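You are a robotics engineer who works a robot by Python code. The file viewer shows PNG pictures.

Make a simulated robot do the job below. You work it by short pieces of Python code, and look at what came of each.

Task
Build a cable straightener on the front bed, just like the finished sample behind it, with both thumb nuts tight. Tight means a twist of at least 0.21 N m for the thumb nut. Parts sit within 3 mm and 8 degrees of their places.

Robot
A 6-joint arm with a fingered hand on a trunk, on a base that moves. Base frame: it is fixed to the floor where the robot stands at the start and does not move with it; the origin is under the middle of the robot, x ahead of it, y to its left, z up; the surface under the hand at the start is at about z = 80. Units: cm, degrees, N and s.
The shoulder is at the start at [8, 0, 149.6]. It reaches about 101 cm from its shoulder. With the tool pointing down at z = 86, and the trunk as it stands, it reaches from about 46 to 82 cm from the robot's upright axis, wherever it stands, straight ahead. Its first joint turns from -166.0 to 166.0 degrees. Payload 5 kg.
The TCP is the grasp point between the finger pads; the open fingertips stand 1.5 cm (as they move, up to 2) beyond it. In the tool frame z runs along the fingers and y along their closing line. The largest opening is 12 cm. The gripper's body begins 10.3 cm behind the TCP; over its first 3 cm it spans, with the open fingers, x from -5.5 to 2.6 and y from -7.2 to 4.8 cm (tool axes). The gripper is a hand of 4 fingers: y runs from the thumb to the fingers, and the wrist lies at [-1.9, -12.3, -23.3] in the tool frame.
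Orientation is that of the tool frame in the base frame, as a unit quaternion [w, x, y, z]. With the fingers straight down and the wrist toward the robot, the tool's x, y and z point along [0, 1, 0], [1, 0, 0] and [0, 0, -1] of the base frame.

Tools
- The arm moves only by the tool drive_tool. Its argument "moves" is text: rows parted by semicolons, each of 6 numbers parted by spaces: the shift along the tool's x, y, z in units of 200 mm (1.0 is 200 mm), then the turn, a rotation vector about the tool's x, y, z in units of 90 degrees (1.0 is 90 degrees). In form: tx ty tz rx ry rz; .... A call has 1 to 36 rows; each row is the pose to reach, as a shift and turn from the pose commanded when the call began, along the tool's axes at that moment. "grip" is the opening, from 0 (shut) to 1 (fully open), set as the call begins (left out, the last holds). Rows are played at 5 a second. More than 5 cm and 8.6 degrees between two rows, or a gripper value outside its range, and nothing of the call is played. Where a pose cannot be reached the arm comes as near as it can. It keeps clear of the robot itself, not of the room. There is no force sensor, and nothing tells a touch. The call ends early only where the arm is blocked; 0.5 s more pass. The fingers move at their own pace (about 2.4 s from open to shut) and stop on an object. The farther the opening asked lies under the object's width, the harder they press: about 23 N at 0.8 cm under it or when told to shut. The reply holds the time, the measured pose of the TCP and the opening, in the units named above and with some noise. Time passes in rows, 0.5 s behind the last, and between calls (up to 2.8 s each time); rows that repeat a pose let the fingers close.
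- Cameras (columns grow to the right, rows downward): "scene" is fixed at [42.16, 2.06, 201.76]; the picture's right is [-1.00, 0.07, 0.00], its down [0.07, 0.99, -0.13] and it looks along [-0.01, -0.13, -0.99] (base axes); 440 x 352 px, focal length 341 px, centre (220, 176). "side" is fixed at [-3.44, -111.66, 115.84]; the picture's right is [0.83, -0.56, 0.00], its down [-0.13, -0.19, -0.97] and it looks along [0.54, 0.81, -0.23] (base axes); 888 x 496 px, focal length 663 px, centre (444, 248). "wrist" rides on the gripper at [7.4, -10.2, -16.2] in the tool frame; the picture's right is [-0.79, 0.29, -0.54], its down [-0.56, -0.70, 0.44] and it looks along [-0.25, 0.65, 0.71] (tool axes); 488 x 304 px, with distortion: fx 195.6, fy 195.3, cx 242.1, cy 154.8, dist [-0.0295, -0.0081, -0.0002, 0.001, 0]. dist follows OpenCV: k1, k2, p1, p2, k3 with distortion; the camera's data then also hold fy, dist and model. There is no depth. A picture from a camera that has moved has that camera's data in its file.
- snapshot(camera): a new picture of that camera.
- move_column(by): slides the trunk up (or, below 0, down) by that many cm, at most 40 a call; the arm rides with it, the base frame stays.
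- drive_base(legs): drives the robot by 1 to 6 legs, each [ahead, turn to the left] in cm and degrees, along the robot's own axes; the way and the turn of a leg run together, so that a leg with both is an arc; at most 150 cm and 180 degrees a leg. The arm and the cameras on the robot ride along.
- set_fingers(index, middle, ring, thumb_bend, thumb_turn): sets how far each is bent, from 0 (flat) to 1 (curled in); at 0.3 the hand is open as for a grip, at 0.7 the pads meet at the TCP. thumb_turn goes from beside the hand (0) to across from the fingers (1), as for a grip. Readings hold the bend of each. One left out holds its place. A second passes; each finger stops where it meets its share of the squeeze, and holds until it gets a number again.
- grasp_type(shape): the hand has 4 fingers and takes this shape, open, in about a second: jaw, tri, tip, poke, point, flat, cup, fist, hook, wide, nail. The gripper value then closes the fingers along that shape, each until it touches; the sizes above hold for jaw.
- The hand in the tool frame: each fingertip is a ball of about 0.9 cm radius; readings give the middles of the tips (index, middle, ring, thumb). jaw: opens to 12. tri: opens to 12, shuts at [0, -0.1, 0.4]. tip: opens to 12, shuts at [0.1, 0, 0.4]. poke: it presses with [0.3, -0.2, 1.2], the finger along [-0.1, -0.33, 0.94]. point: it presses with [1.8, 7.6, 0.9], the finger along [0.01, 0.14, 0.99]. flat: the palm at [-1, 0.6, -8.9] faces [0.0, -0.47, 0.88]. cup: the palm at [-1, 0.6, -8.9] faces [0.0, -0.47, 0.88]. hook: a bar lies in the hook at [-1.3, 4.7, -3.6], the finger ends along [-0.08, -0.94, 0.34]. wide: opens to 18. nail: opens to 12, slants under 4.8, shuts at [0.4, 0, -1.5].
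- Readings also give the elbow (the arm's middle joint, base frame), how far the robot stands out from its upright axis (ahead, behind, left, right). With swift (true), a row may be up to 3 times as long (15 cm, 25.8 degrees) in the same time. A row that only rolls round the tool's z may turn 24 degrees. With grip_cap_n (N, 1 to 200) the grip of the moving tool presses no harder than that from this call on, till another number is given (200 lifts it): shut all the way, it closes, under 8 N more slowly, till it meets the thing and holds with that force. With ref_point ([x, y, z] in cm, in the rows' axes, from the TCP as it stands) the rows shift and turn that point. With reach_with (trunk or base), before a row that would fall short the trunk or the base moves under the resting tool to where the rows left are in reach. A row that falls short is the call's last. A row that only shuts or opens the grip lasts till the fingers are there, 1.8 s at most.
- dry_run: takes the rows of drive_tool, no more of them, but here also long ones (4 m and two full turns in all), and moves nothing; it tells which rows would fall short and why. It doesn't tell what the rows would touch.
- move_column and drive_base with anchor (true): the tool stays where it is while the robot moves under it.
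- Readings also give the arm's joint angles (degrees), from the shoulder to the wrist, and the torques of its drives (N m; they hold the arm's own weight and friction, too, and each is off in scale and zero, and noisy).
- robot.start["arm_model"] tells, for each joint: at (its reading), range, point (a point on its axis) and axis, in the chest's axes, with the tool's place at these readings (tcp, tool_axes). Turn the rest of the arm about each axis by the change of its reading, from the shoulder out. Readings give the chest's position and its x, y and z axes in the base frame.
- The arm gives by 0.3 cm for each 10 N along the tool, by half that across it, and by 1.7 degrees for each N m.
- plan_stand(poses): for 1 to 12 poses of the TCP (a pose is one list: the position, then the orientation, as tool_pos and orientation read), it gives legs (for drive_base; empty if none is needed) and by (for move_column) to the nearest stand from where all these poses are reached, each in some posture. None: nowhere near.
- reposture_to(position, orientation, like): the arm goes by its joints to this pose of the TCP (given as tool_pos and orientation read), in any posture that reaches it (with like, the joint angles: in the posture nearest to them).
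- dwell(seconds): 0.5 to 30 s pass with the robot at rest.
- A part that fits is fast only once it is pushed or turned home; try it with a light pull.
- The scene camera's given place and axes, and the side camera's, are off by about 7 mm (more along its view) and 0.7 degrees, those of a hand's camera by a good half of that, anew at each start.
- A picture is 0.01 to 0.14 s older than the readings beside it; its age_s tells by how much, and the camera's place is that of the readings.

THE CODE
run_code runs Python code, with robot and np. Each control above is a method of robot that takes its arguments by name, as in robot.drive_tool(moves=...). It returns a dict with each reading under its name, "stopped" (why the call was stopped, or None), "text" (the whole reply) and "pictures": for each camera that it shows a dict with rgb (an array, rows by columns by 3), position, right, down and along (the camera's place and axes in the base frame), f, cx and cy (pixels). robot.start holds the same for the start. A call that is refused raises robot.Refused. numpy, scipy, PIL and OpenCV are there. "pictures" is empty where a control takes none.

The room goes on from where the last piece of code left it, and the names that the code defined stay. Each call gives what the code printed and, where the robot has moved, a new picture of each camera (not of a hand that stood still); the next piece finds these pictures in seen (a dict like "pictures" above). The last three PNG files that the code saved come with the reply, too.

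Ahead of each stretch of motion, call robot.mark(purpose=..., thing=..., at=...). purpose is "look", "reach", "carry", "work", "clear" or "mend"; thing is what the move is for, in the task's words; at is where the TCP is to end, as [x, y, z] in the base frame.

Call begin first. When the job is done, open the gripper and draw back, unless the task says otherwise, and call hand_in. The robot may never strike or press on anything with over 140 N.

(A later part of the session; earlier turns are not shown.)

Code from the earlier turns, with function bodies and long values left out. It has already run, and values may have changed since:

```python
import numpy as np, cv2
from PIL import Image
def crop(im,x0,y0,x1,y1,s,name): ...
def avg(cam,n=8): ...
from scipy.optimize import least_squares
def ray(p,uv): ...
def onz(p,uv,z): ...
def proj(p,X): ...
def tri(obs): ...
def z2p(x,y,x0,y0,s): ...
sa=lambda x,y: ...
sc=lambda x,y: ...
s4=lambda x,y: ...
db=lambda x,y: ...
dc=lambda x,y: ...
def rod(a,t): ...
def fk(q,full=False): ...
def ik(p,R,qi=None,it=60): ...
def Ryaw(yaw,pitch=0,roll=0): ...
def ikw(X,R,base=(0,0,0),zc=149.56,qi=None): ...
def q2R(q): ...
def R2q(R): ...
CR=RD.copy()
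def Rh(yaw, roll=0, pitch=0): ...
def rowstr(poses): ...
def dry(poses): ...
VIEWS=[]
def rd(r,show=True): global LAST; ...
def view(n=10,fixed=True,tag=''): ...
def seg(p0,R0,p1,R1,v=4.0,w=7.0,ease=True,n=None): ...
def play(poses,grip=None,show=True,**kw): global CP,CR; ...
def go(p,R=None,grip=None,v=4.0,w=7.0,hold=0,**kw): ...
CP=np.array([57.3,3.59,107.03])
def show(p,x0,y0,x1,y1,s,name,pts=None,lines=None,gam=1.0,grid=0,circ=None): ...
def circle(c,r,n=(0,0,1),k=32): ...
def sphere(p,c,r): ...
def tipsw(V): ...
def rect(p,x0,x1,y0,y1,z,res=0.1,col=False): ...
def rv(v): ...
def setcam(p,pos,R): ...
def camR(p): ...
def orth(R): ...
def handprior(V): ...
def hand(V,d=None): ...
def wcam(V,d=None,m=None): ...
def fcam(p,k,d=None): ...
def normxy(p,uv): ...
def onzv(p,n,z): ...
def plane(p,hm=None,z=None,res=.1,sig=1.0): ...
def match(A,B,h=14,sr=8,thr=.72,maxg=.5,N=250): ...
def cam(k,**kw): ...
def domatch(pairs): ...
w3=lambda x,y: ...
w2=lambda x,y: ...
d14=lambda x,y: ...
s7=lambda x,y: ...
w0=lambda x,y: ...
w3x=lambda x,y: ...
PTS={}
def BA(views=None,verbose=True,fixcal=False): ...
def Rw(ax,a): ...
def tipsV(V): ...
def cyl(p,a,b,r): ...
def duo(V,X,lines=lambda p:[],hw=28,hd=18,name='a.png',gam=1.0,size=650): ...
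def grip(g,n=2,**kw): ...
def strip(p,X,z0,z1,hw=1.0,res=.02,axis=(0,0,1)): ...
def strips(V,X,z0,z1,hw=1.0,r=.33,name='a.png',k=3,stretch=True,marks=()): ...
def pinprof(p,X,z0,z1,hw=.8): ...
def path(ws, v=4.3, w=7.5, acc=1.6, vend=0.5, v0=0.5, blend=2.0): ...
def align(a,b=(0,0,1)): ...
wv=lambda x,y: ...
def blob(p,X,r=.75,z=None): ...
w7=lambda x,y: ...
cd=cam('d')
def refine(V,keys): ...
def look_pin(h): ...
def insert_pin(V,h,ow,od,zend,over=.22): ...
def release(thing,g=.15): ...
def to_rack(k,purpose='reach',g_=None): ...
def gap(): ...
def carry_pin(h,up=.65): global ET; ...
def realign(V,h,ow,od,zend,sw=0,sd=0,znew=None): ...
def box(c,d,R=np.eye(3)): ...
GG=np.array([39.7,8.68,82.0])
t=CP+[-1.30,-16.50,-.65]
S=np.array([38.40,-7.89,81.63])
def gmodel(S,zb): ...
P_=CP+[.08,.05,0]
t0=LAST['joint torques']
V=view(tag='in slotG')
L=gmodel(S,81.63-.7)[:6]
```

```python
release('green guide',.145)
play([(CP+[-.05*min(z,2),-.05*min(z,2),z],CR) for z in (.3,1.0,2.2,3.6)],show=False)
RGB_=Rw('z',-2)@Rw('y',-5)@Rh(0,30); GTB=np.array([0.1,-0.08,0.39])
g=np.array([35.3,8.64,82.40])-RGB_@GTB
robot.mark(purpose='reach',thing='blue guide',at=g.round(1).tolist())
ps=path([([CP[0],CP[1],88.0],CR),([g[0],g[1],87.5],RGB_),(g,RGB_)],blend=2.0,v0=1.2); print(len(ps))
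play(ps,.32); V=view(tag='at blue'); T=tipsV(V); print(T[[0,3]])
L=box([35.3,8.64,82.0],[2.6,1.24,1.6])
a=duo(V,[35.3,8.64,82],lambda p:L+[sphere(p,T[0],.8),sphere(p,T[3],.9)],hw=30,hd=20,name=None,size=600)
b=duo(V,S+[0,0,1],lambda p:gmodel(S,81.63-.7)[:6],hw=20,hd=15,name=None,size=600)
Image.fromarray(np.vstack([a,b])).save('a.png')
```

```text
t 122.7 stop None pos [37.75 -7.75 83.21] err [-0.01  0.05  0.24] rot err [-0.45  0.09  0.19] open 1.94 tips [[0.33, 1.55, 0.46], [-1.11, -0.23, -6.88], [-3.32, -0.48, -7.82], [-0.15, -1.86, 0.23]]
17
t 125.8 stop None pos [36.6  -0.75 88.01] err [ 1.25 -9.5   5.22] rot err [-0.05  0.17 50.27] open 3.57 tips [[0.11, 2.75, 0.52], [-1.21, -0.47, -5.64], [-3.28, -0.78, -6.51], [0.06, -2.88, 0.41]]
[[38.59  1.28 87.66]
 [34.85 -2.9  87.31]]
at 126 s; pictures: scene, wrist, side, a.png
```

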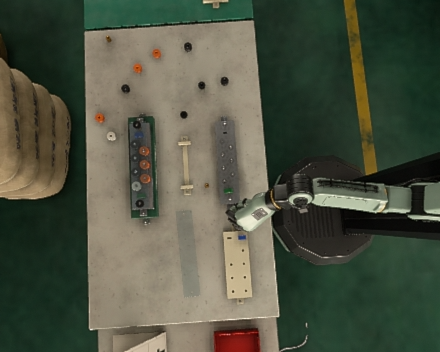

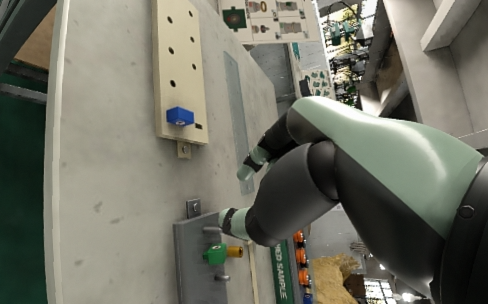

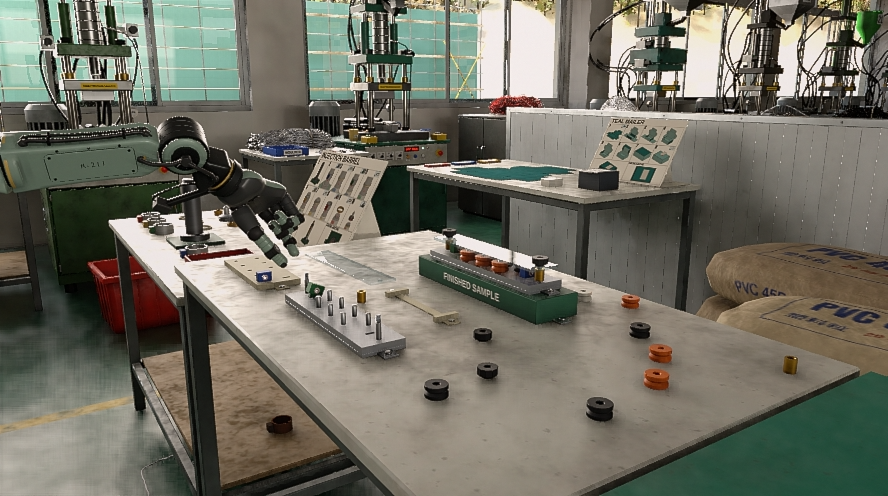

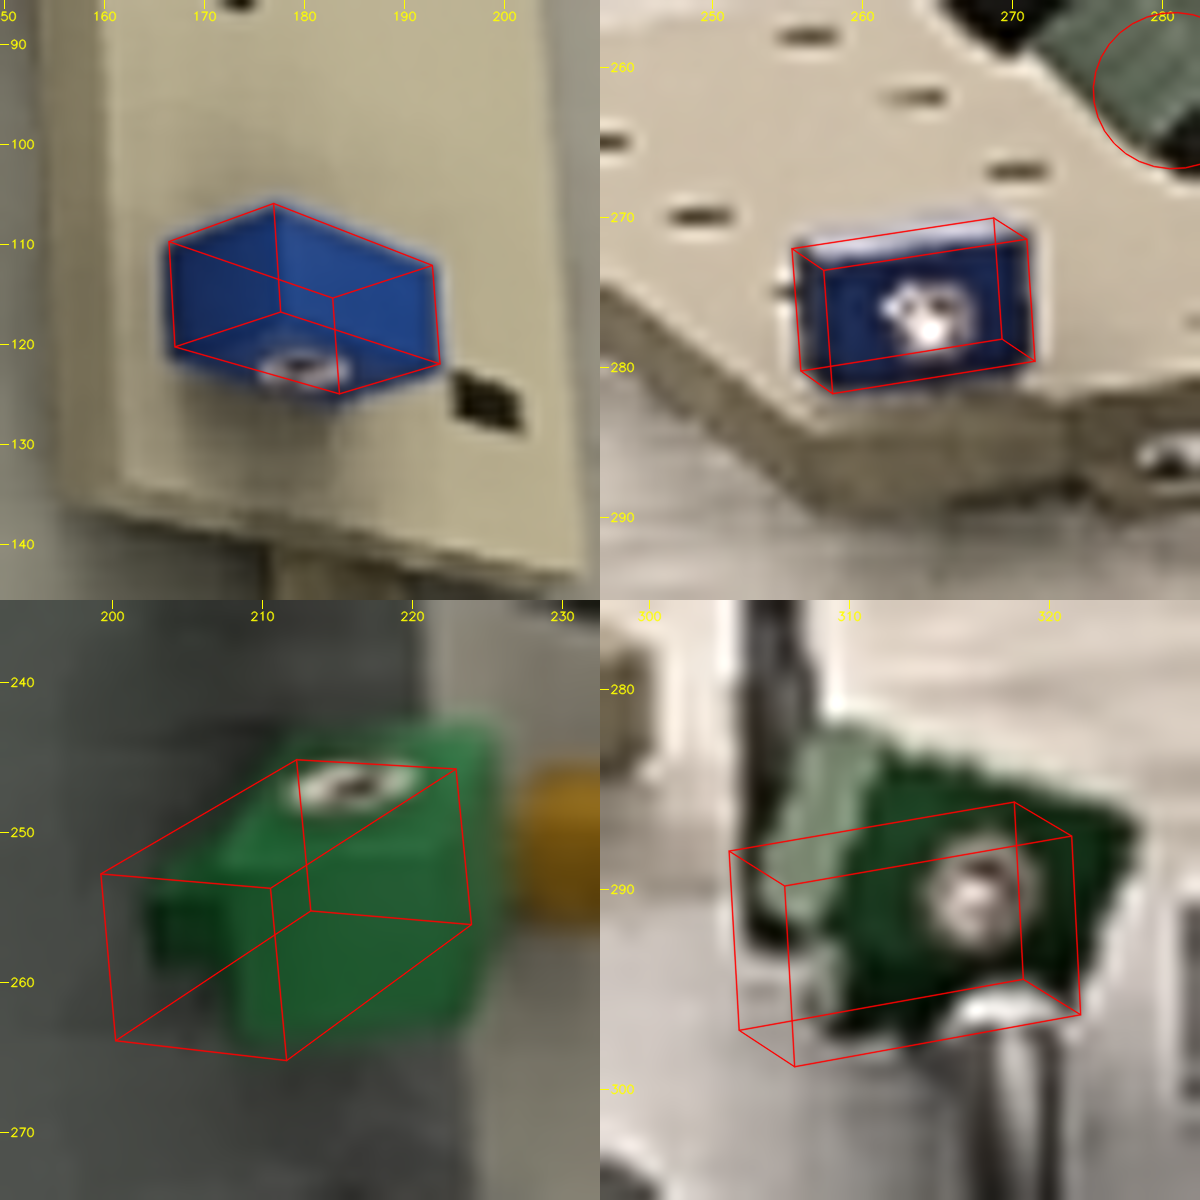

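```python
print(LAST['text'])
CP=np.array(LAST['tool_pos']); CR=q2R(LAST['orientation'])
V['CP'],V['CR']=CP.copy(),CR.copy()
ws=lambda x,y:(200+(x-112)/15,240+(y-682)/15); ds=lambda x,y:(300+(x-650)/20,280+(y-689)/20)
pw,pd=wcam(V),fcam(V['d'],'d')
def fitpose(obs,x0,prior=None):
    def f(x):
        R=rv(x[3:]); r=[proj(p,x[:3]+R@np.array(m))-np.array(u) for p,m,u in obs]
        return np.concatenate(r+([(x-x0)/prior] if prior is not None else []))
    s=least_squares(f,np.array(x0,float)); print('fit',s.x,'rms',np.sqrt((s.fun**2).mean()).round(2)); return s.x
a,b,h=1.3,.65,1.6
obs=[(pd,[a,-b,h],ds(1142,822)),(pd,[-a,-b,h],ds(882,755)),(pd,[-a,b,h],ds(825,722)),(pd,[-a,-b,0],ds(820,925)),(pd,[-a,b,0],ds(760,893)),(pd,[-.65,-.27,-.7],ds(832,1037)),(pd,[0,-b-.05,.75],ds(980,890)),
(pw,[-a,b,0],ws(218,868)),(pw,[-a,-b,0],ws(232,1045)),(pw,[-a,-b,h],ws(460,1024)),(pw,[a,b,h],ws(497,716)),(pw,[a,b,0],ws(297,738)),(pw,[-.65,.27,-.7],ws(143,898)),(pw,[-.65,-.27,-.7],ws(152,968)),(pw,[0,b+.05,.75],ws(352,787))]
xg=fitpose(obs,[38.5,-7.9,82.2,0,20,0]); Rg=rv(xg[3:])
for m in ([-.65,0,-.7],[.65,0,-.7],[1.3,0,0],[-1.3,0,0],[-1.3,0,1.6],[1.3,0,1.6]): print(m,xg[:3]+Rg@m)
L=box(xg[:3]+Rg@[0,0,.8],[2.6,1.3,1.6],Rg)+box(xg[:3]+Rg@[0,0,-.35],[1.3,.54,.7],Rg)+[(box(S,[1.42,.64,0])[0],(0,255,255))]
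Image.fromarray(duo(V,S+[0,0,1],lambda p:L,hw=20,hd=15,name=None,size=600,gam=.6)).save('a.png')
```

```text
time_s: 125.8
tool_pos: [36.6, -0.75, 88.01]
orientation: [0.256, 0.354, 0.898, -0.054]
opening: 3.57
shape: tip
bend: [0.57, 0.93, 0.95, 0.58, 1.0]
fingertips: [[0.11, 2.75, 0.52], [-1.21, -0.47, -5.64], [-3.28, -0.78, -6.51], [0.06, -2.88, 0.41]]
joint angles: [10.0, -16.5, 0.0, 110.5, 27.2, -50.3, -76.5]
joint torques: [0.43, 5.1, 0.64, 9.53, 0.87, 1.38, 0.12]
elbow: [-13.67, 1.45, 109.36]
out of reach, approached as far as the arm can: row 8 (row 8: the arm would meet the robot's body; short by 1.4 cm and 7.0 degrees)
joints allow a turn about the tool's z of: [0.0, -130.0]
trunk travel left (down, up): [-77.5, 6.5]
robot x, y, heading: [-13.91, 0.13, -0.1]
stands out: [55.1, 29.6, 33.8, 33.8]
chest position: [-13.95, -0.04, 149.58]
chest axes: [[1.0, 0.0, 0.0004], [0.0, 1.0, -0.0003], [-0.0004, 0.0003, 1.0]]
fit [38.49 -7.82 82.17  0.19 23.15  3.26] rms 0.55
[-0.65, 0, -0.7] [37.62 -7.86 81.78]
[0.65, 0, -0.7] [38.82 -7.79 81.27]
[1.3, 0, 0] [39.69 -7.74 81.66]
[-1.3, 0, 0] [37.3  -7.89 82.68]
[-1.3, 0, 1.6] [37.93 -7.88 84.15]
[1.3, 0, 1.6] [40.32 -7.73 83.13]
at 126 s; pictures: a.png
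```

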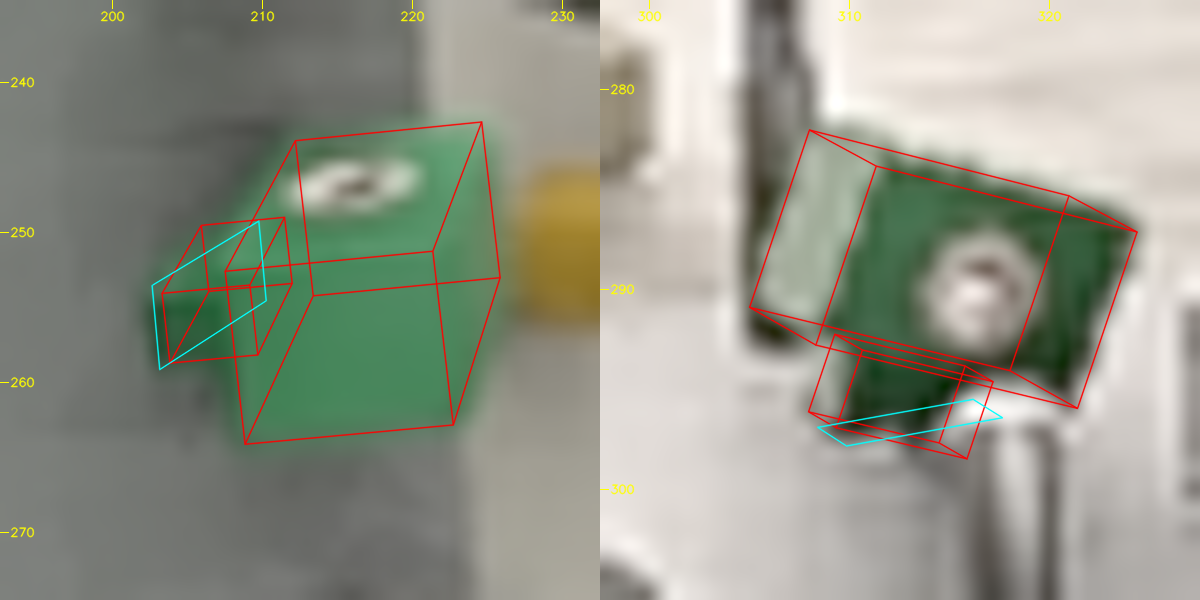

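```python
CP,CR=hand(V)
def play(poses,grip=None,show=True,check=True,**kw):
    global CP,CR
    a=dict(moves=rowstr(poses),**kw)
    if check and max(np.linalg.norm(p-CP)+np.abs(R-CR).max()*20 for p,R in poses)>2.5:
        t=robot.dry_run(moves=a['moves'])['text']
        if not t.startswith('every row'): raise RuntimeError(t)
    if grip is not None: a['grip']=float(grip)
    r=robot.drive_tool(**a)
    CP,CR=np.array(poses[-1][0],float),poses[-1][1].copy()
    rd(r,show)
    if r['stopped'] or 'out of reach' in r['text']:
        CP=np.array(r['tool_pos']); CR=q2R(r['orientation']); raise RuntimeError(r['text'])
    return r
RM=Rw('y',8)@Rw('z',0)@Rh(0,30)
g=np.array([38.98,-7.80,83.17])-RM@GTB
robot.mark(purpose='mend',thing='green guide, tilted in its slot',at=g.round(1).tolist())
ps=path([(g+[.4,0,4.3],RM),(g+[.15,0,1.4],RM)],blend=2.0); print(len(ps))
play(ps,.275); V=view(tag='above tilted'); T=tipsV(V); print(T[[0,3]],hand(V)[0]-CP)
Image.fromarray(duo(V,S+[0,0,2],lambda p:L+[sphere(p,T[0],.8),sphere(p,T[3],.9)],hw=30,hd=25,name=None,size=600,gam=.7)).save('a.png')
```

```text
12
t 128.7 stop None pos [39.31 -7.68 84.79] err [ 0.05  0.01 -0.15] rot err [ 0.33 -0.03 -0.06] open 3.15 tips [[0.11, 2.52, 0.53], [-1.21, -0.47, -5.64], [-3.28, -0.78, -6.51], [0.03, -2.55, 0.27]]
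[[41.71 -7.87 84.02]
 [36.73 -7.81 84.98]] [ 0.02 -0.01 -0.07]
at 129 s; pictures: scene, wrist, side, a.png
```

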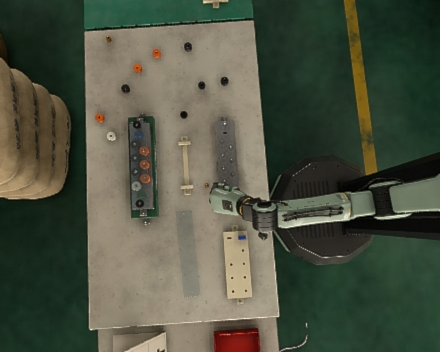

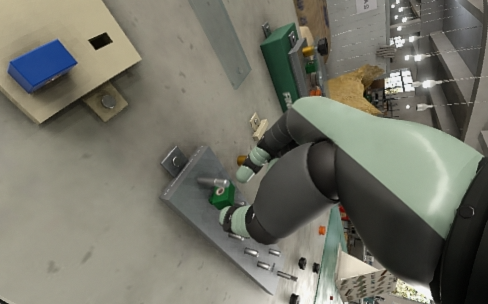

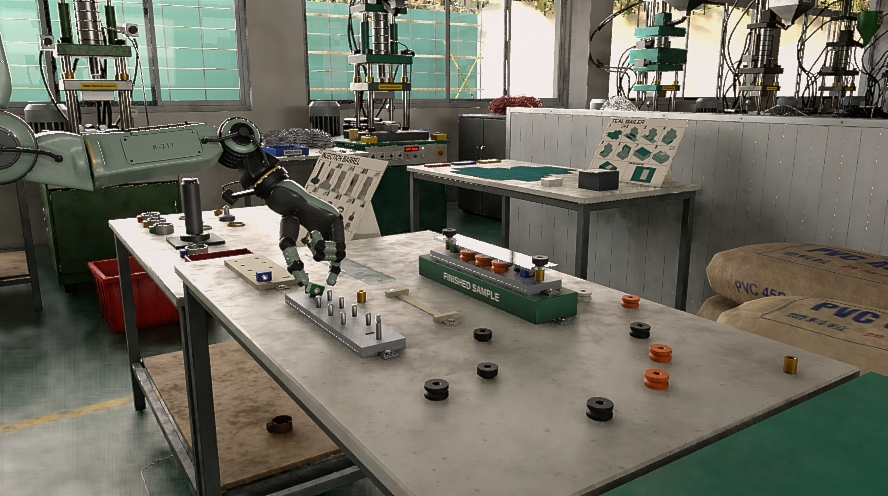

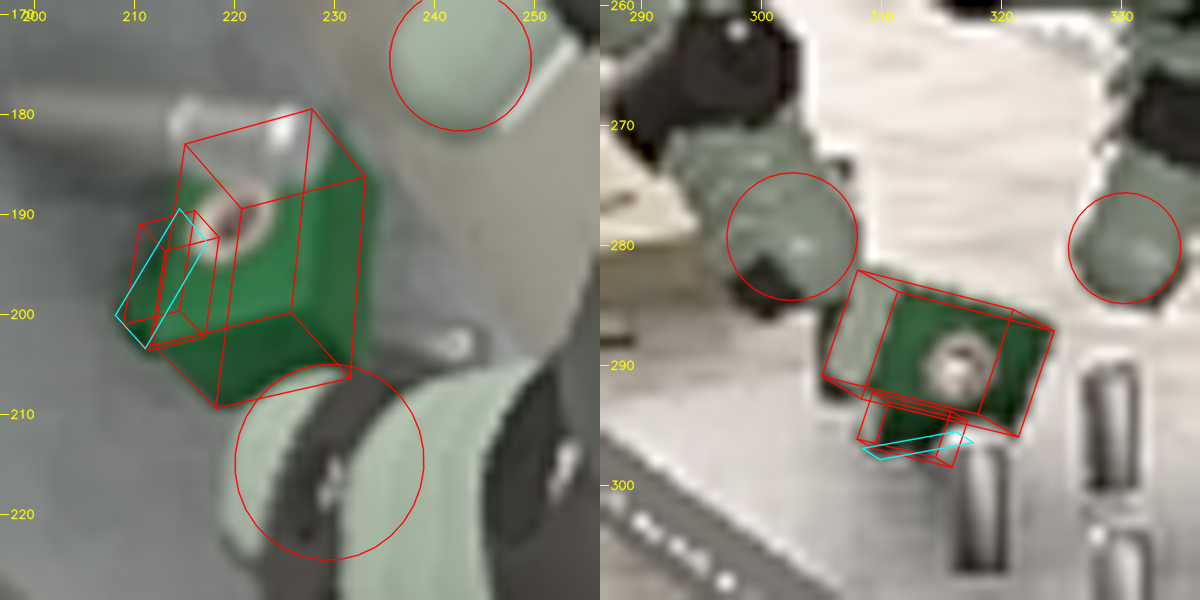

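```python
go(CP+[-.3,0,-1.3],v=.8)
grip(0,1,grip_cap_n=8); V=view(tag='pinch tilted'); T=tipsV(V); print(T[[0,3]])
Image.fromarray(duo(V,S+[0,0,1.3],lambda p:L+[sphere(p,T[0],.8),sphere(p,T[3],.9)],hw=25,hd=20,name=None,size=600,gam=.7)).save('a.png')
```

```text
t 129.7 stop None pos [39.03 -7.69 83.6 ] err [ 0.07  0.   -0.04] rot err [ 0.28 -0.09  0.04] open 3.15 tips [[0.11, 2.52, 0.53], [-1.21, -0.47, -5.64], [-3.28, -0.78, -6.51], [0.03, -2.55, 0.27]]
t 131.0 stop None pos [39.01 -7.69 83.56] err [ 0.05  0.   -0.08] rot err [ 0.28 -0.09  0.04] open 2.21 tips [[0.17, 1.9, 0.49], [-1.1, -0.44, -6.32], [-3.38, -0.85, -7.18], [0.0, -2.28, 0.24]]
[[40.8  -7.81 82.82]
 [36.7  -7.83 83.7 ]]
at 131 s; pictures: scene, wrist, side, a.png
```

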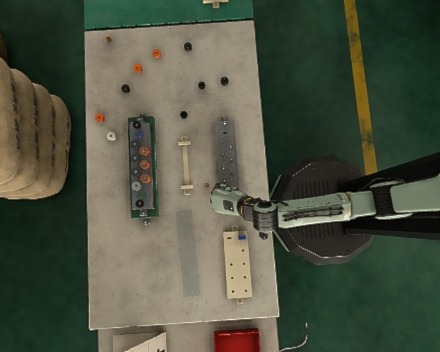

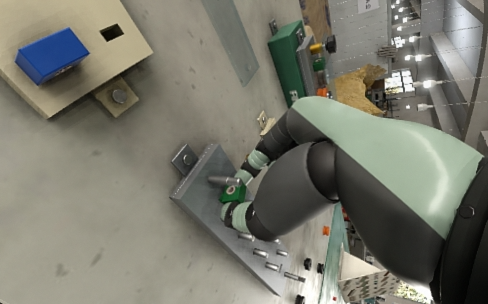

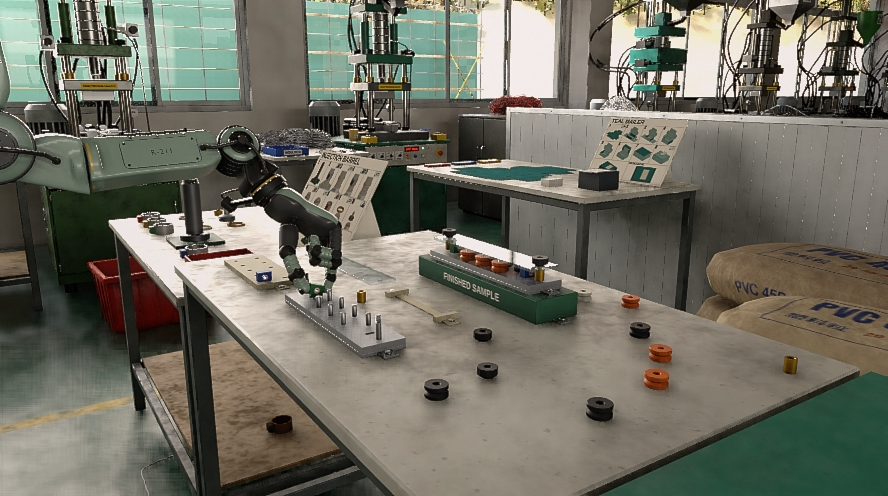

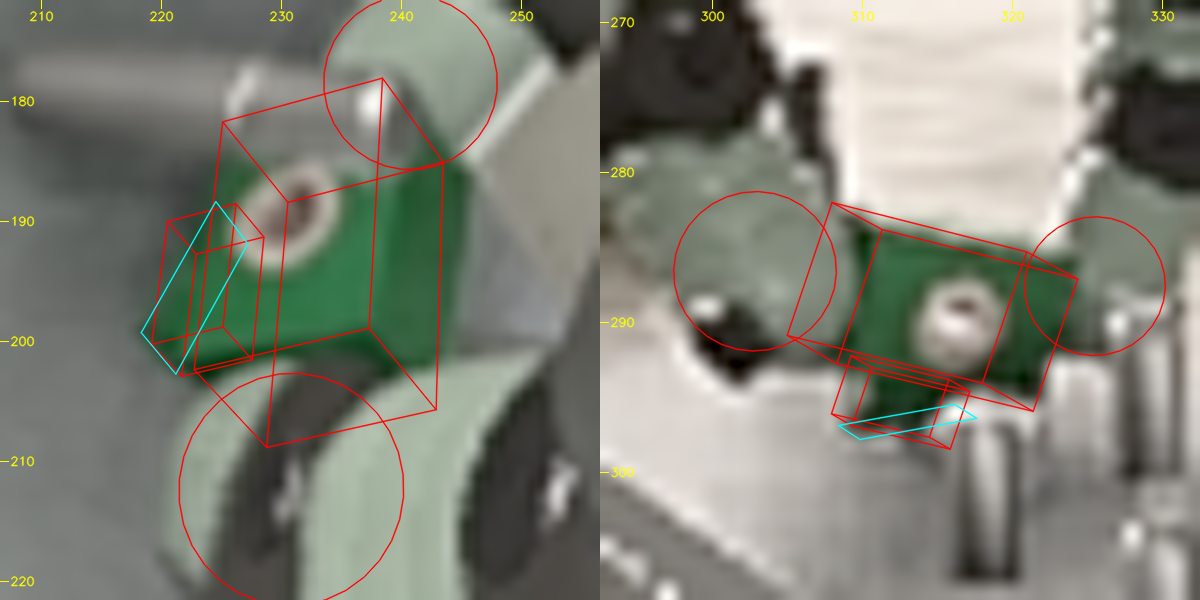

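```python
C0=np.array([37.63,-7.85,81.74]); th0=22
ps=[]
for th,cx in ((22,37.77),(19,37.76),(15,37.74),(11,37.74),(7.5,37.74),(5,37.74)):
    t=np.radians(th); C=np.array([cx,-7.88,81.65-.7*np.cos(t)+1.95*np.sin(t)]); A=Rw('y',th-th0)
    ps.append((C+A@(CP-C0),A@CR))
t0=LAST['joint torques']; play(ps); print(t0,LAST['joint torques'])
V=view(tag='rolled green'); T=tipsV(V); print(T[[0,3]]); L=gmodel(S,81.63-.7)[:6]
Image.fromarray(duo(V,S+[0,0,1.0],lambda p:L,hw=25,hd=20,name=None,size=600,gam=.7)).save('a.png')
```

```text
t 132.7 stop None pos [38.52 -7.73 83.42] err [ 0.06 -0.01  0.09] rot err [-0.18  0.01 -0.04] open 2.25 tips [[0.13, 1.8, 0.53], [-1.06, -0.29, -6.55], [-3.33, -0.6, -7.57], [-0.15, -2.18, 0.3]]
[-0.17, 10.54, 0.27, 9.49, -0.94, 1.13, 0.08] [-0.62, 6.06, 0.42, 8.26, -0.47, 1.0, 0.14]
[[40.38 -7.83 83.16]
 [36.39 -7.96 82.87]]
at 133 s; pictures: scene, wrist, side, a.png
```

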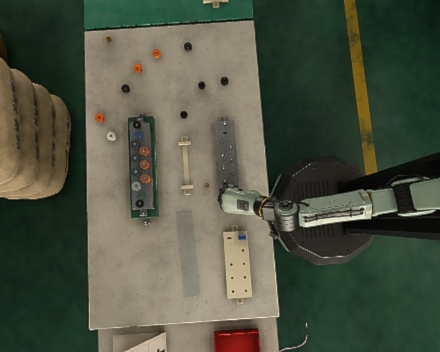

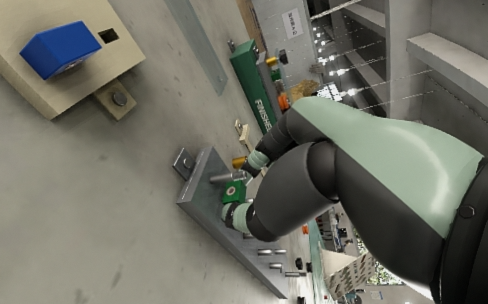

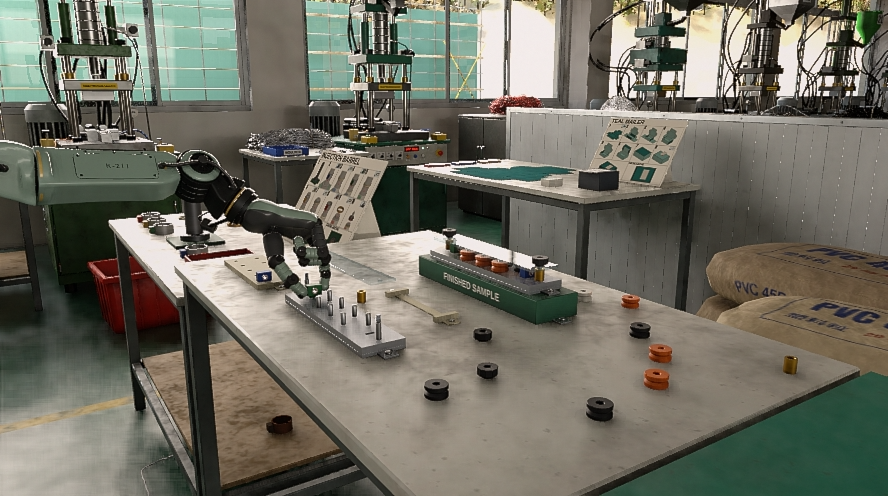

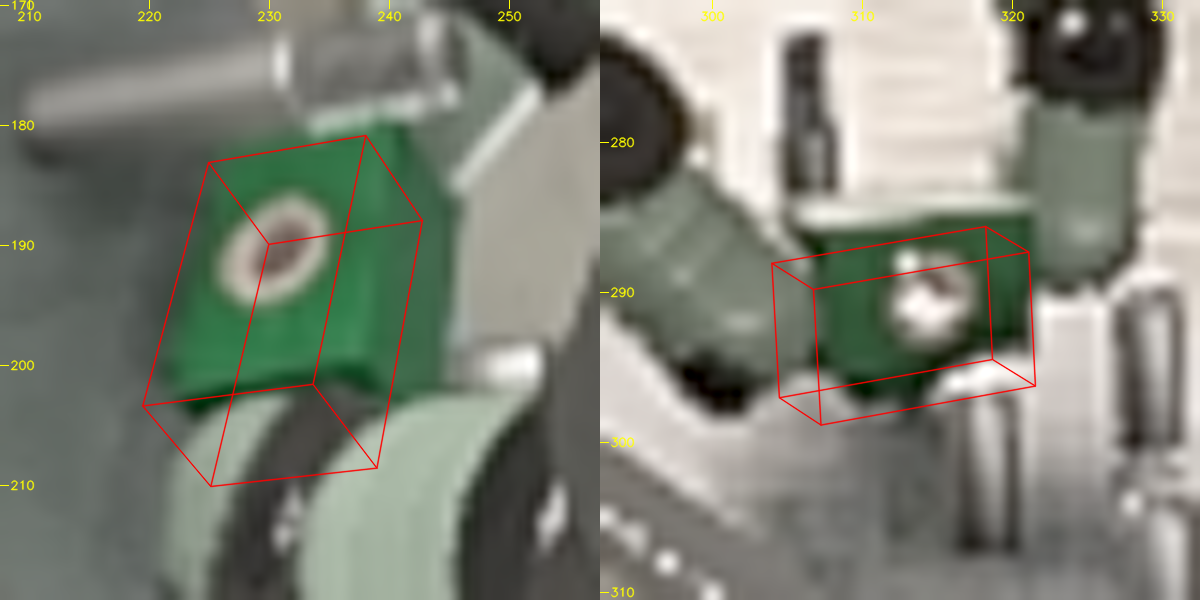

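```python
grip(.32,1); V=view(tag='released green'); T=tipsV(V); print(T[[0,3]])
Image.fromarray(duo(V,S+[0,0,1.0],lambda p:L,hw=25,hd=20,name=None,size=600,gam=.7)).save('a.png')
```

```text
t 134.2 stop None pos [38.74 -7.75 83.6 ] err [ 0.28 -0.03  0.27] rot err [-0.08 -0.09 -0.09] open 4.23 tips [[0.16, 2.81, 0.53], [-1.18, -0.51, -5.81], [-3.32, -0.79, -6.58], [-0.13, -3.13, 0.36]]
[[41.43 -7.87 83.37]
 [35.51 -8.03 82.73]]
at 134 s; pictures: scene, wrist, side, a.png
```

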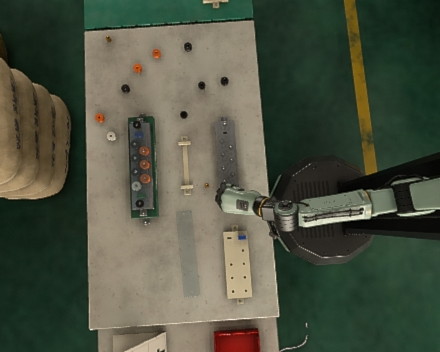

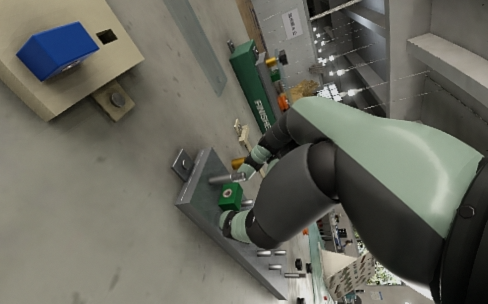

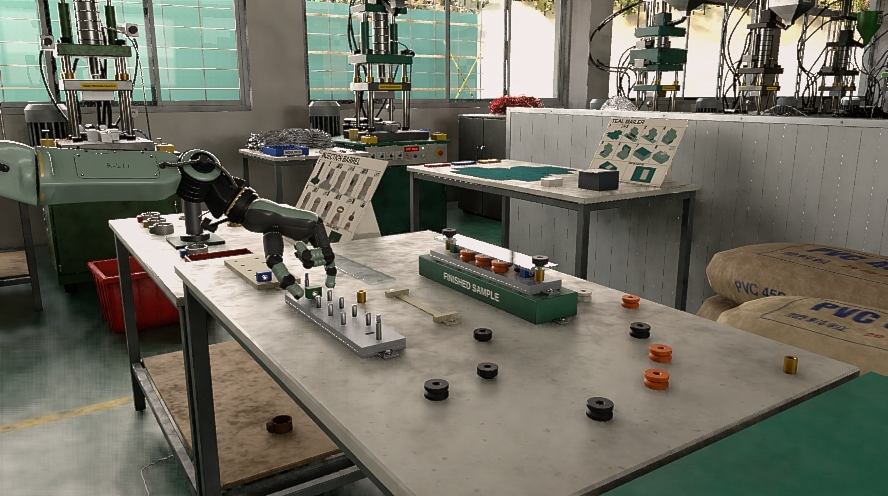

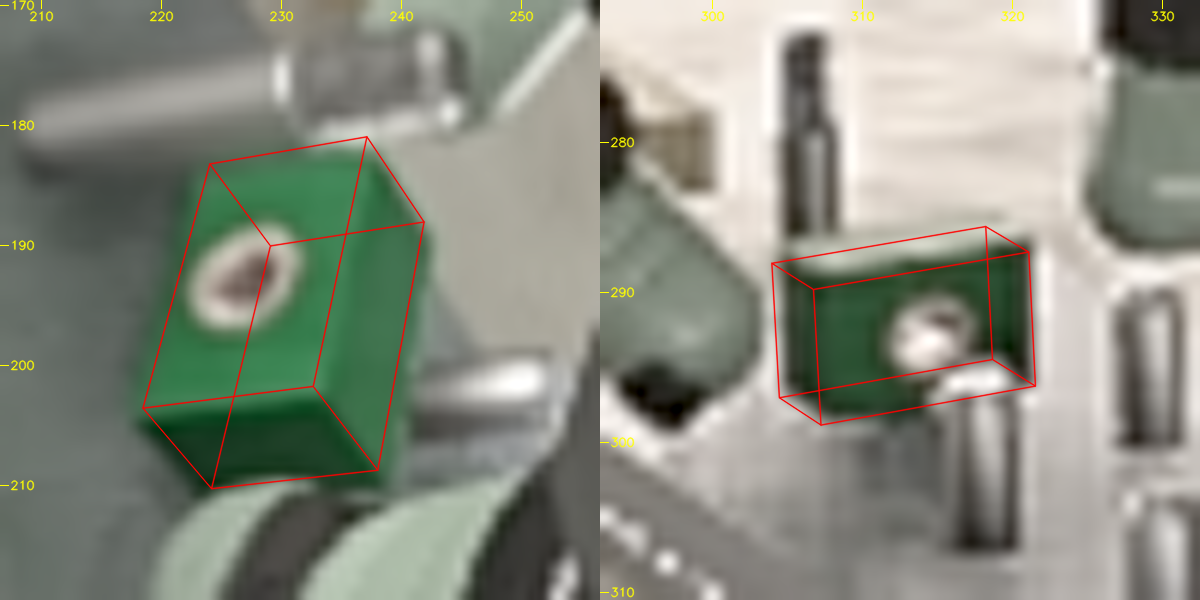

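```python
def ony(p,uv,y):
    d=ray(p,uv); o=p['position']; return o+d*(y-o[1])/d[1]
pd=fcam(V['d'],'d'); print('eye green',ony(pd,(300+(932-712)/15,280+(333-142)/15),-7.89-.68),'eye blue in rack',ony(pd,(250+(932-712)/15,260+(318-67)/15),8.64-.68))
g=np.array([35.33,8.62,82.45])-RGB_@GTB
robot.mark(purpose='reach',thing='blue guide',at=g.round(1).tolist())
ps=path([([CP[0],CP[1],88.0],CR),([g[0],g[1],87.5],RGB_),(g,RGB_)],blend=1.5); print(len(ps))
play(ps); V=view(tag='at blue'); T=tipsV(V); print(T[[0,3]],hand(V)[0]-CP)
L=box([35.33,8.62,82.03],[2.6,1.3,1.66])
a=duo(V,[35.3,8.64,82],lambda p:L+[sphere(p,T[0],.8),sphere(p,T[3],.9)],hw=30,hd=20,name='a.png',size=600)
```

```text
eye green [38.46 -8.57 82.49] eye blue in rack [35.31  7.96 81.98]
10
t 136.7 stop None pos [35.44  8.75 82.79] err [ 0.06  0.02 -0.05] rot err [ 0.2  -0.32  0.33] open 3.99 tips [[0.16, 2.81, 0.53], [-1.16, -0.52, -5.61], [-3.32, -0.79, -6.58], [0.01, -2.88, 0.47]]
[[38.28  8.51 82.52]
 [32.6   8.6  82.14]] [ 0.05  0.   -0.04]
at 137 s; pictures: scene, wrist, side, a.png
```

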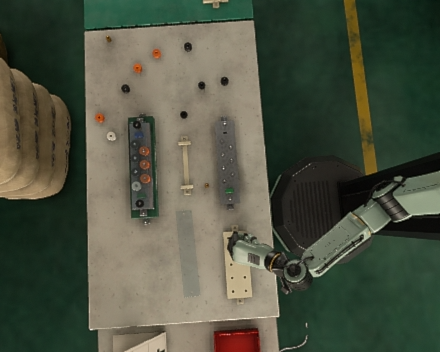

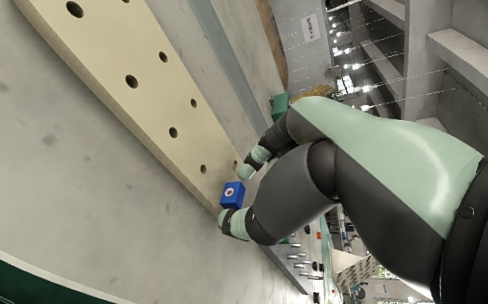

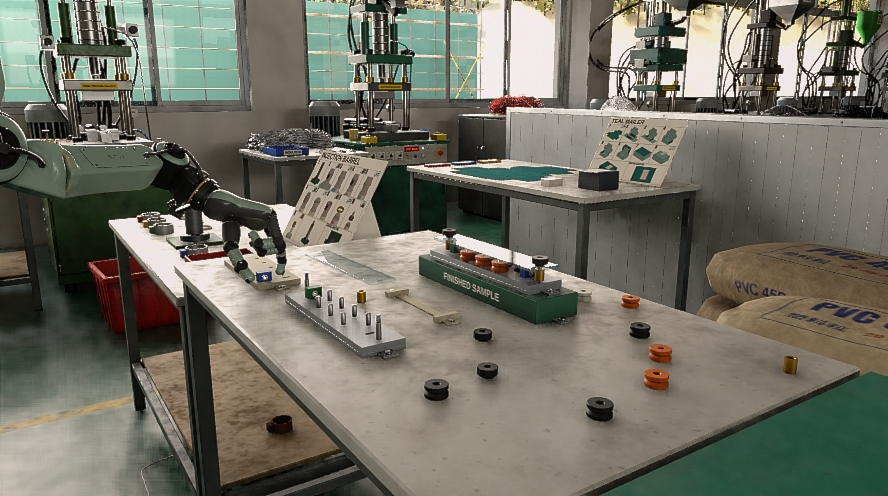

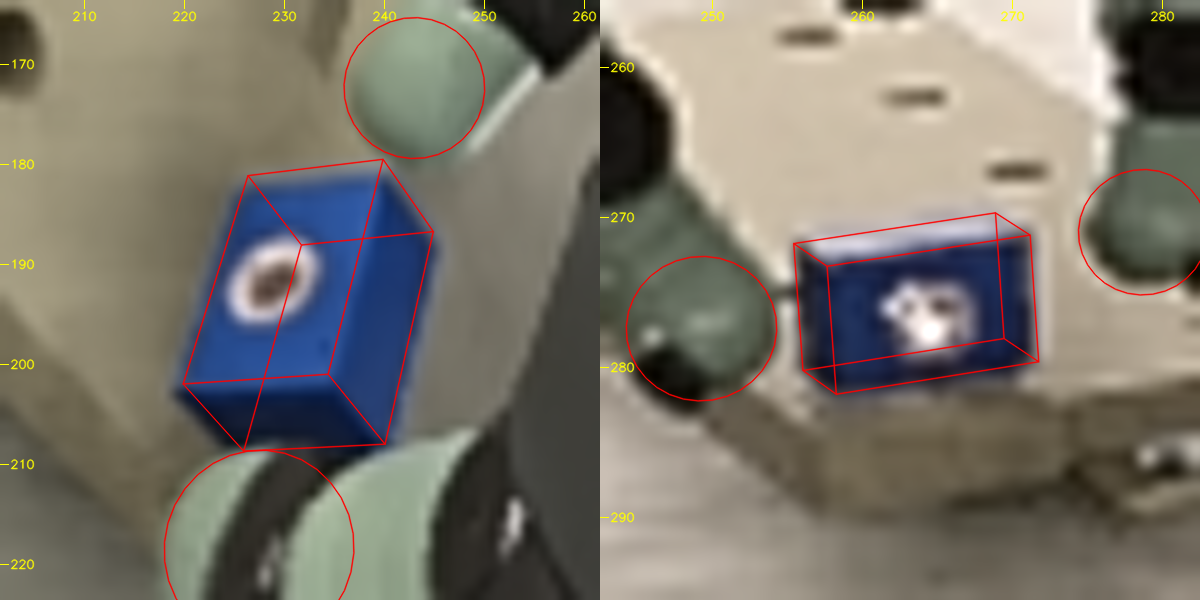

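```python
grip(0,1,grip_cap_n=10)
SB=np.array([38.36,-29.07,81.63])
t=CP+[SB[0]-35.28,SB[1]-8.62,.43+.7+.45]
robot.mark(purpose='carry',thing='blue guide to its slot',at=(t-[0,0,1.15]).round(1).tolist())
play([(CP+[0,0,z],CR) for z in (.15,.5,1.1,2.0)]); assert gap()>3.5
play(path([([CP[0],CP[1],88.6],CR),([t[0],t[1],88.6],CR),(t,CR)],blend=1.8,v0=1.0,vend=.35))
V=view(tag='above slotB')
def gmodel(S,zb): return box([S[0],S[1],zb+.7+.83],[2.56,1.3,1.66])+box([S[0],S[1],zb+.35],[1.3,.54,.7])+[(box(S,[1.42,.64,0])[0],(0,255,255))]
L=gmodel(SB,82.08)
Image.fromarray(np.vstack([duo(V,SB+[0,0,1.2],lambda p:L,hw=20,hd=15,name=None,gam=.7,size=600),duo(V,SB+[0,0,1.2],hw=20,hd=15,name=None,gam=.7,size=600)])).save('a.png')
```

```text
t 138.2 stop None pos [35.42  8.72 82.77] err [ 0.04 -0.01 -0.07] rot err [ 0.2  -0.32  0.33] open 2.09 tips [[0.1, 1.82, 0.49], [-1.21, -0.47, -5.83], [-3.3, -0.77, -6.73], [-0.04, -2.19, 0.44]]
t 139.5 stop None pos [35.37  8.68 84.77] err [-0.01 -0.05 -0.07] rot err [ 0.2  -0.43 -0.06] open 2.09 tips [[0.21, 1.77, 0.41], [-1.11, -0.15, -6.92], [-3.29, -0.5, -7.82], [-0.04, -2.19, 0.44]]
t 142.8 stop None pos [ 38.61 -28.95  84.47] err [0.15 0.01 0.05] rot err [ 0.13 -0.04 -0.17] open 2.09 tips [[0.21, 1.77, 0.41], [-1.13, -0.17, -7.0], [-3.29, -0.5, -7.82], [-0.04, -2.19, 0.44]]
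at 143 s; pictures: scene, wrist, side, a.png
```

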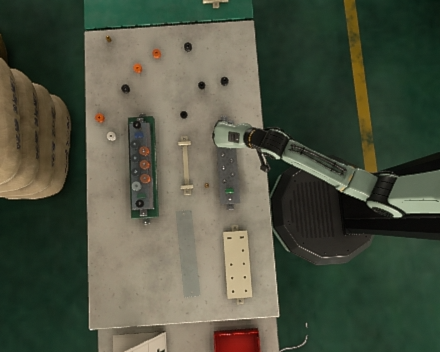

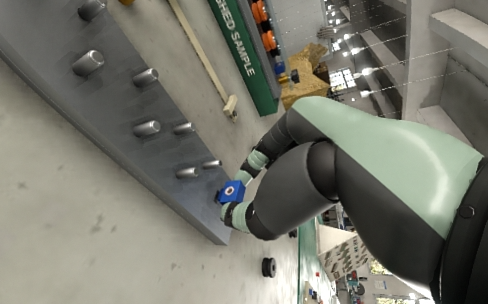

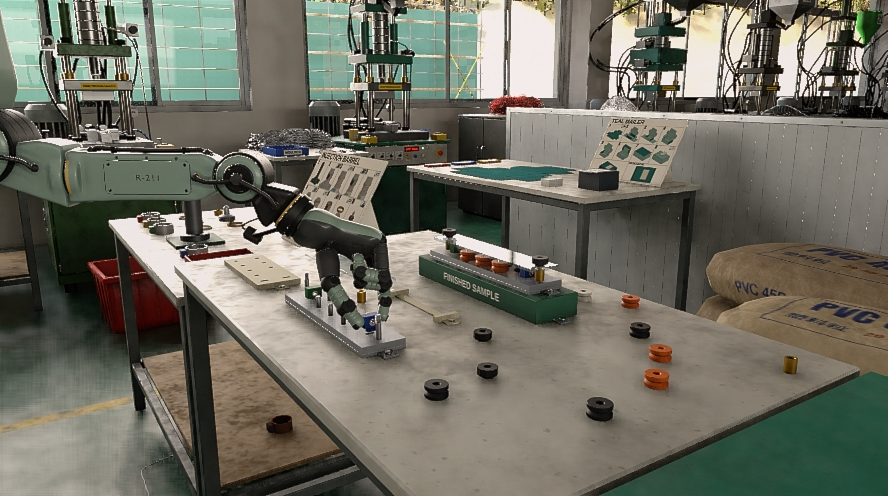

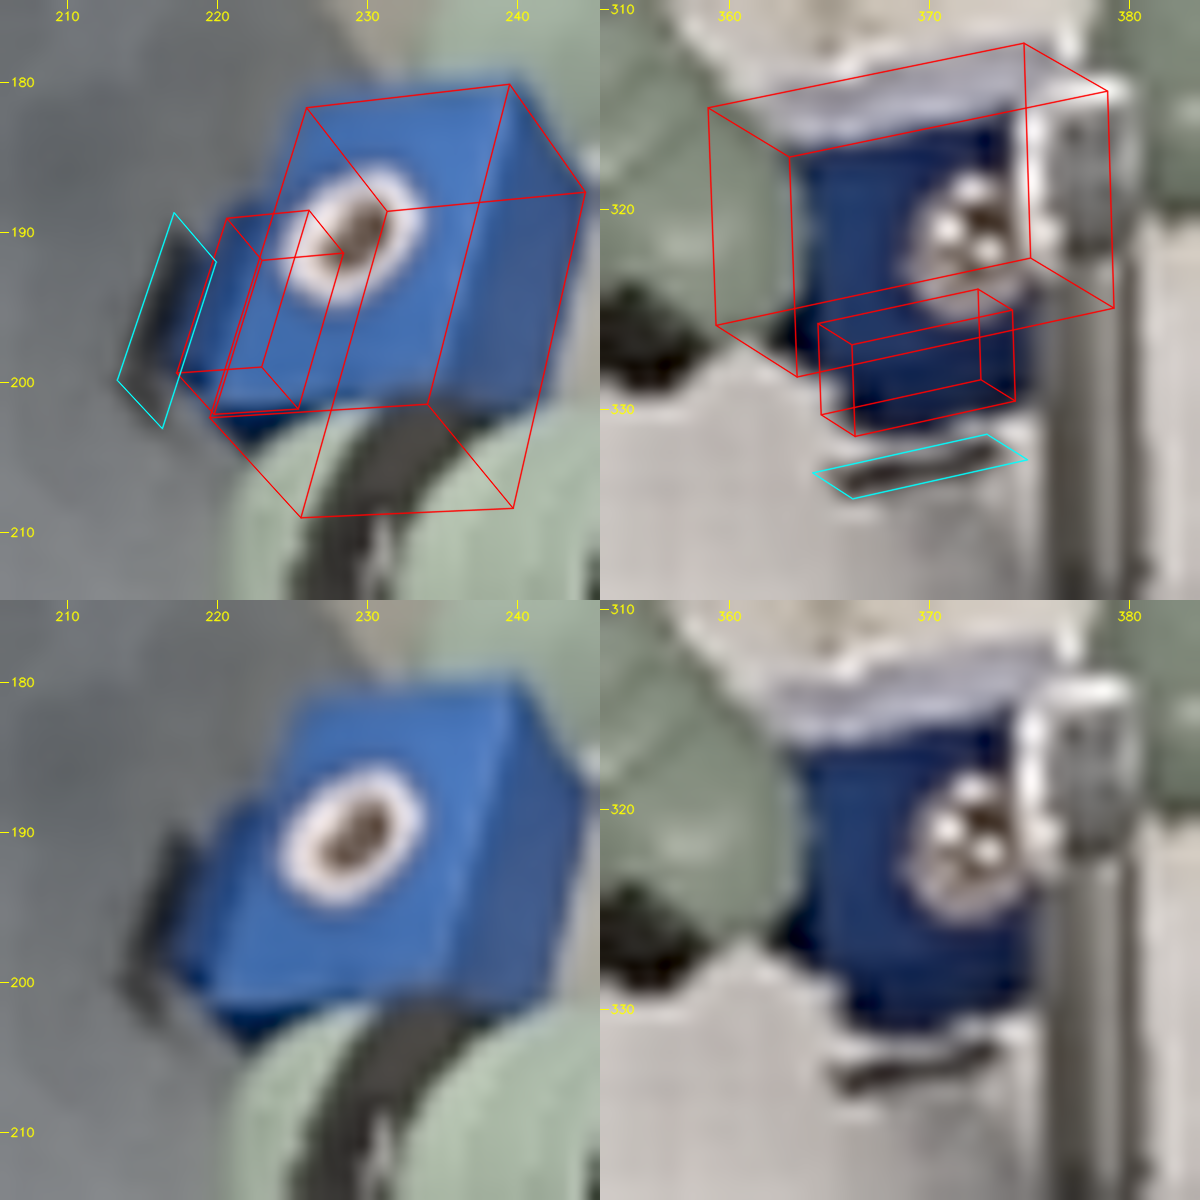

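```python
P_=CP+[-.16,-.01,0]; t0=LAST['joint torques']
play([(P_+[0,0,-z],CR) for z in (.03,.2,.45,.7,1.0,1.25)]); print(t0,LAST['joint torques'])
V=view(tag='in slotB'); L=gmodel(SB,81.63-.7)[:6]
Image.fromarray(duo(V,SB+[0,0,1],lambda p:L,hw=20,hd=15,name=None,gam=.7,size=600)).save('a.png')
```

```text
t 144.1 stop None pos [ 38.43 -28.85  83.31] err [0.13 0.12 0.14] rot err [-0.03 -0.19 -0.14] open 2.08 tips [[0.21, 1.77, 0.41], [-1.13, -0.17, -7.0], [-3.29, -0.5, -7.82], [0.04, -2.22, 0.34]]
[0.31, 11.49, 0.28, 10.17, 0.12, 1.72, -0.01] [0.14, 10.22, 0.47, 7.76, -0.18, 1.26, 0.15]
at 144 s; pictures: scene, wrist, side, a.png
```

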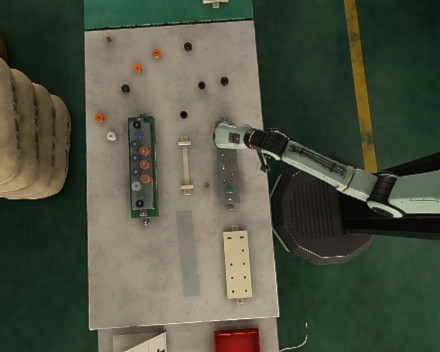

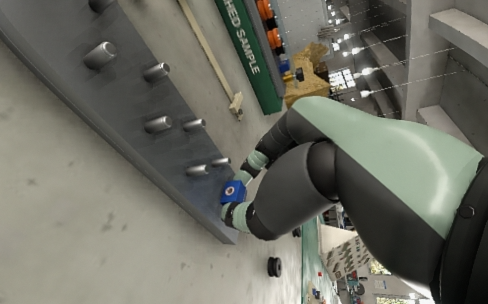

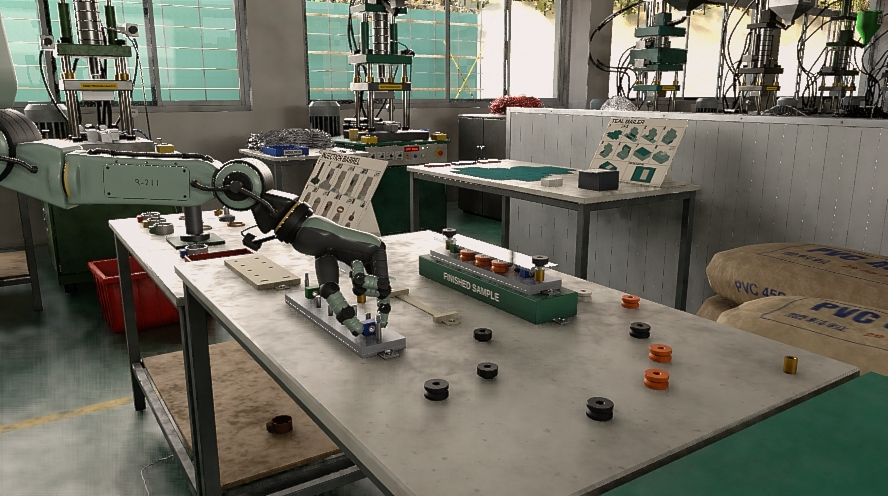

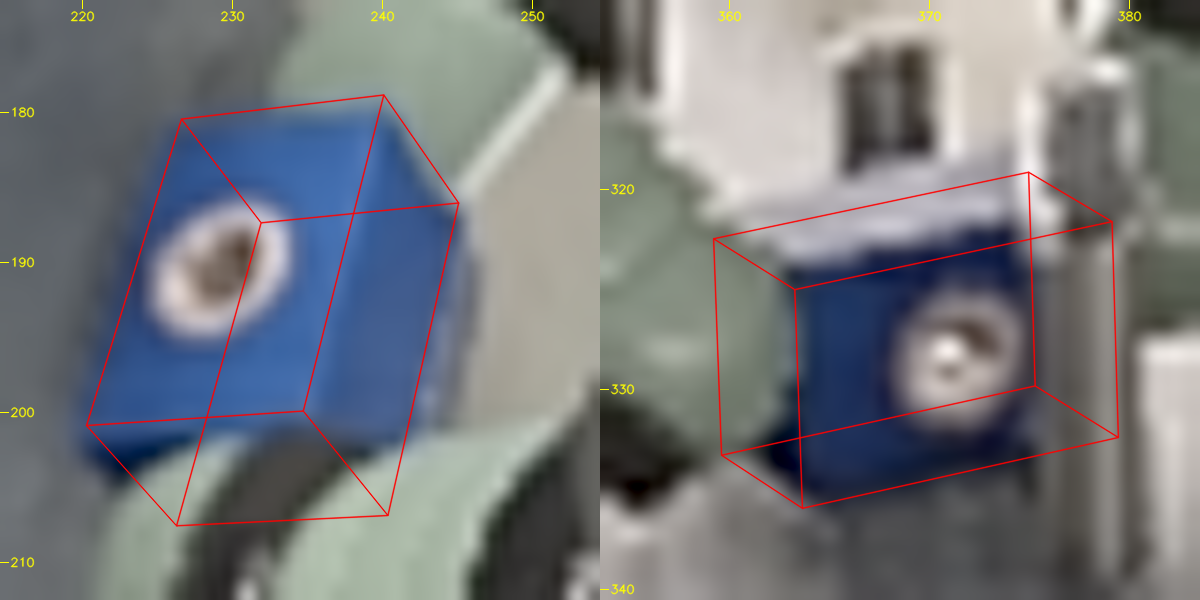

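```python
release('blue guide',.33); V=view(tag='released blue')
def multi(cams,X,z0,z1,hw=.9,k=2,rs=(.35,),name='a.png'):
    out=[]
    for p in cams:
        im,s,z,n=strip(p,X,z0,z1,hw,.02/k); lo,hi=np.percentile(im,[1,99]); im=np.ascontiguousarray(np.clip((im-lo)/(hi-lo)*255,0,255).astype(np.uint8))
        for r_ in rs:
            for t in (-r_,r_): im[::4,int(round((t+hw)/(.02/k)))]=(255,0,0)
        for zz in np.arange(np.ceil(z0*2)/2,z1,.5):
            v=int(round((z1-zz)/(.02/k))); cv2.line(im,(0,v),(10,v),(255,255,0),1); cv2.putText(im,'%.1f'%zz,(12,v+4),0,.35,(255,255,0),1,cv2.LINE_AA)
        cv2.putText(im,'%.2f %.2f'%tuple(n[:2]),(40,12),0,.4,(0,255,255),1,cv2.LINE_AA); out.append(im)
    im=np.hstack(out)
    if name: Image.fromarray(im).save(name)
    return im
STL=np.array([38.41,-5.09,81.63]); STR=np.array([38.34,-31.87,81.63]); print(PTS['sp1'])
a=multi([wcam(VIEWS[i]) for i in (16,19,25,29)]+[cd,fcam(V['d'],'d')],STL,81.2,85.8,name=None)
b=multi([wcam(VIEWS[i]) for i in (7,8,16,19)]+[cd,fcam(VIEWS[20]['d'],'d')],STR,81.2,85.8,name=None)
c=multi([wcam(VIEWS[i]) for i in (7,13,16,25)]+[cd],PTS['sp1'],79.6,82.6,hw=1.08,rs=(.75,),name=None)
Image.fromarray(np.vstack([a,b,cv2.copyMakeBorder(c,0,0,0,a.shape[1]-c.shape[1],cv2.BORDER_CONSTANT)])).save('a.png')
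```

```text
t 145.8 stop None pos [ 38.61 -28.99  83.37] err [ 0.31 -0.02  0.2 ] rot err [-0.03 -0.19 -0.14] open 4.18 tips [[-0.07, 2.94, 0.51], [-1.06, -0.41, -5.75], [-3.34, -0.8, -6.67], [-0.13, -3.2, 0.29]]
[ 46.32 -10.34  81.89]
at 146 s; pictures: scene, wrist, side, a.png
```

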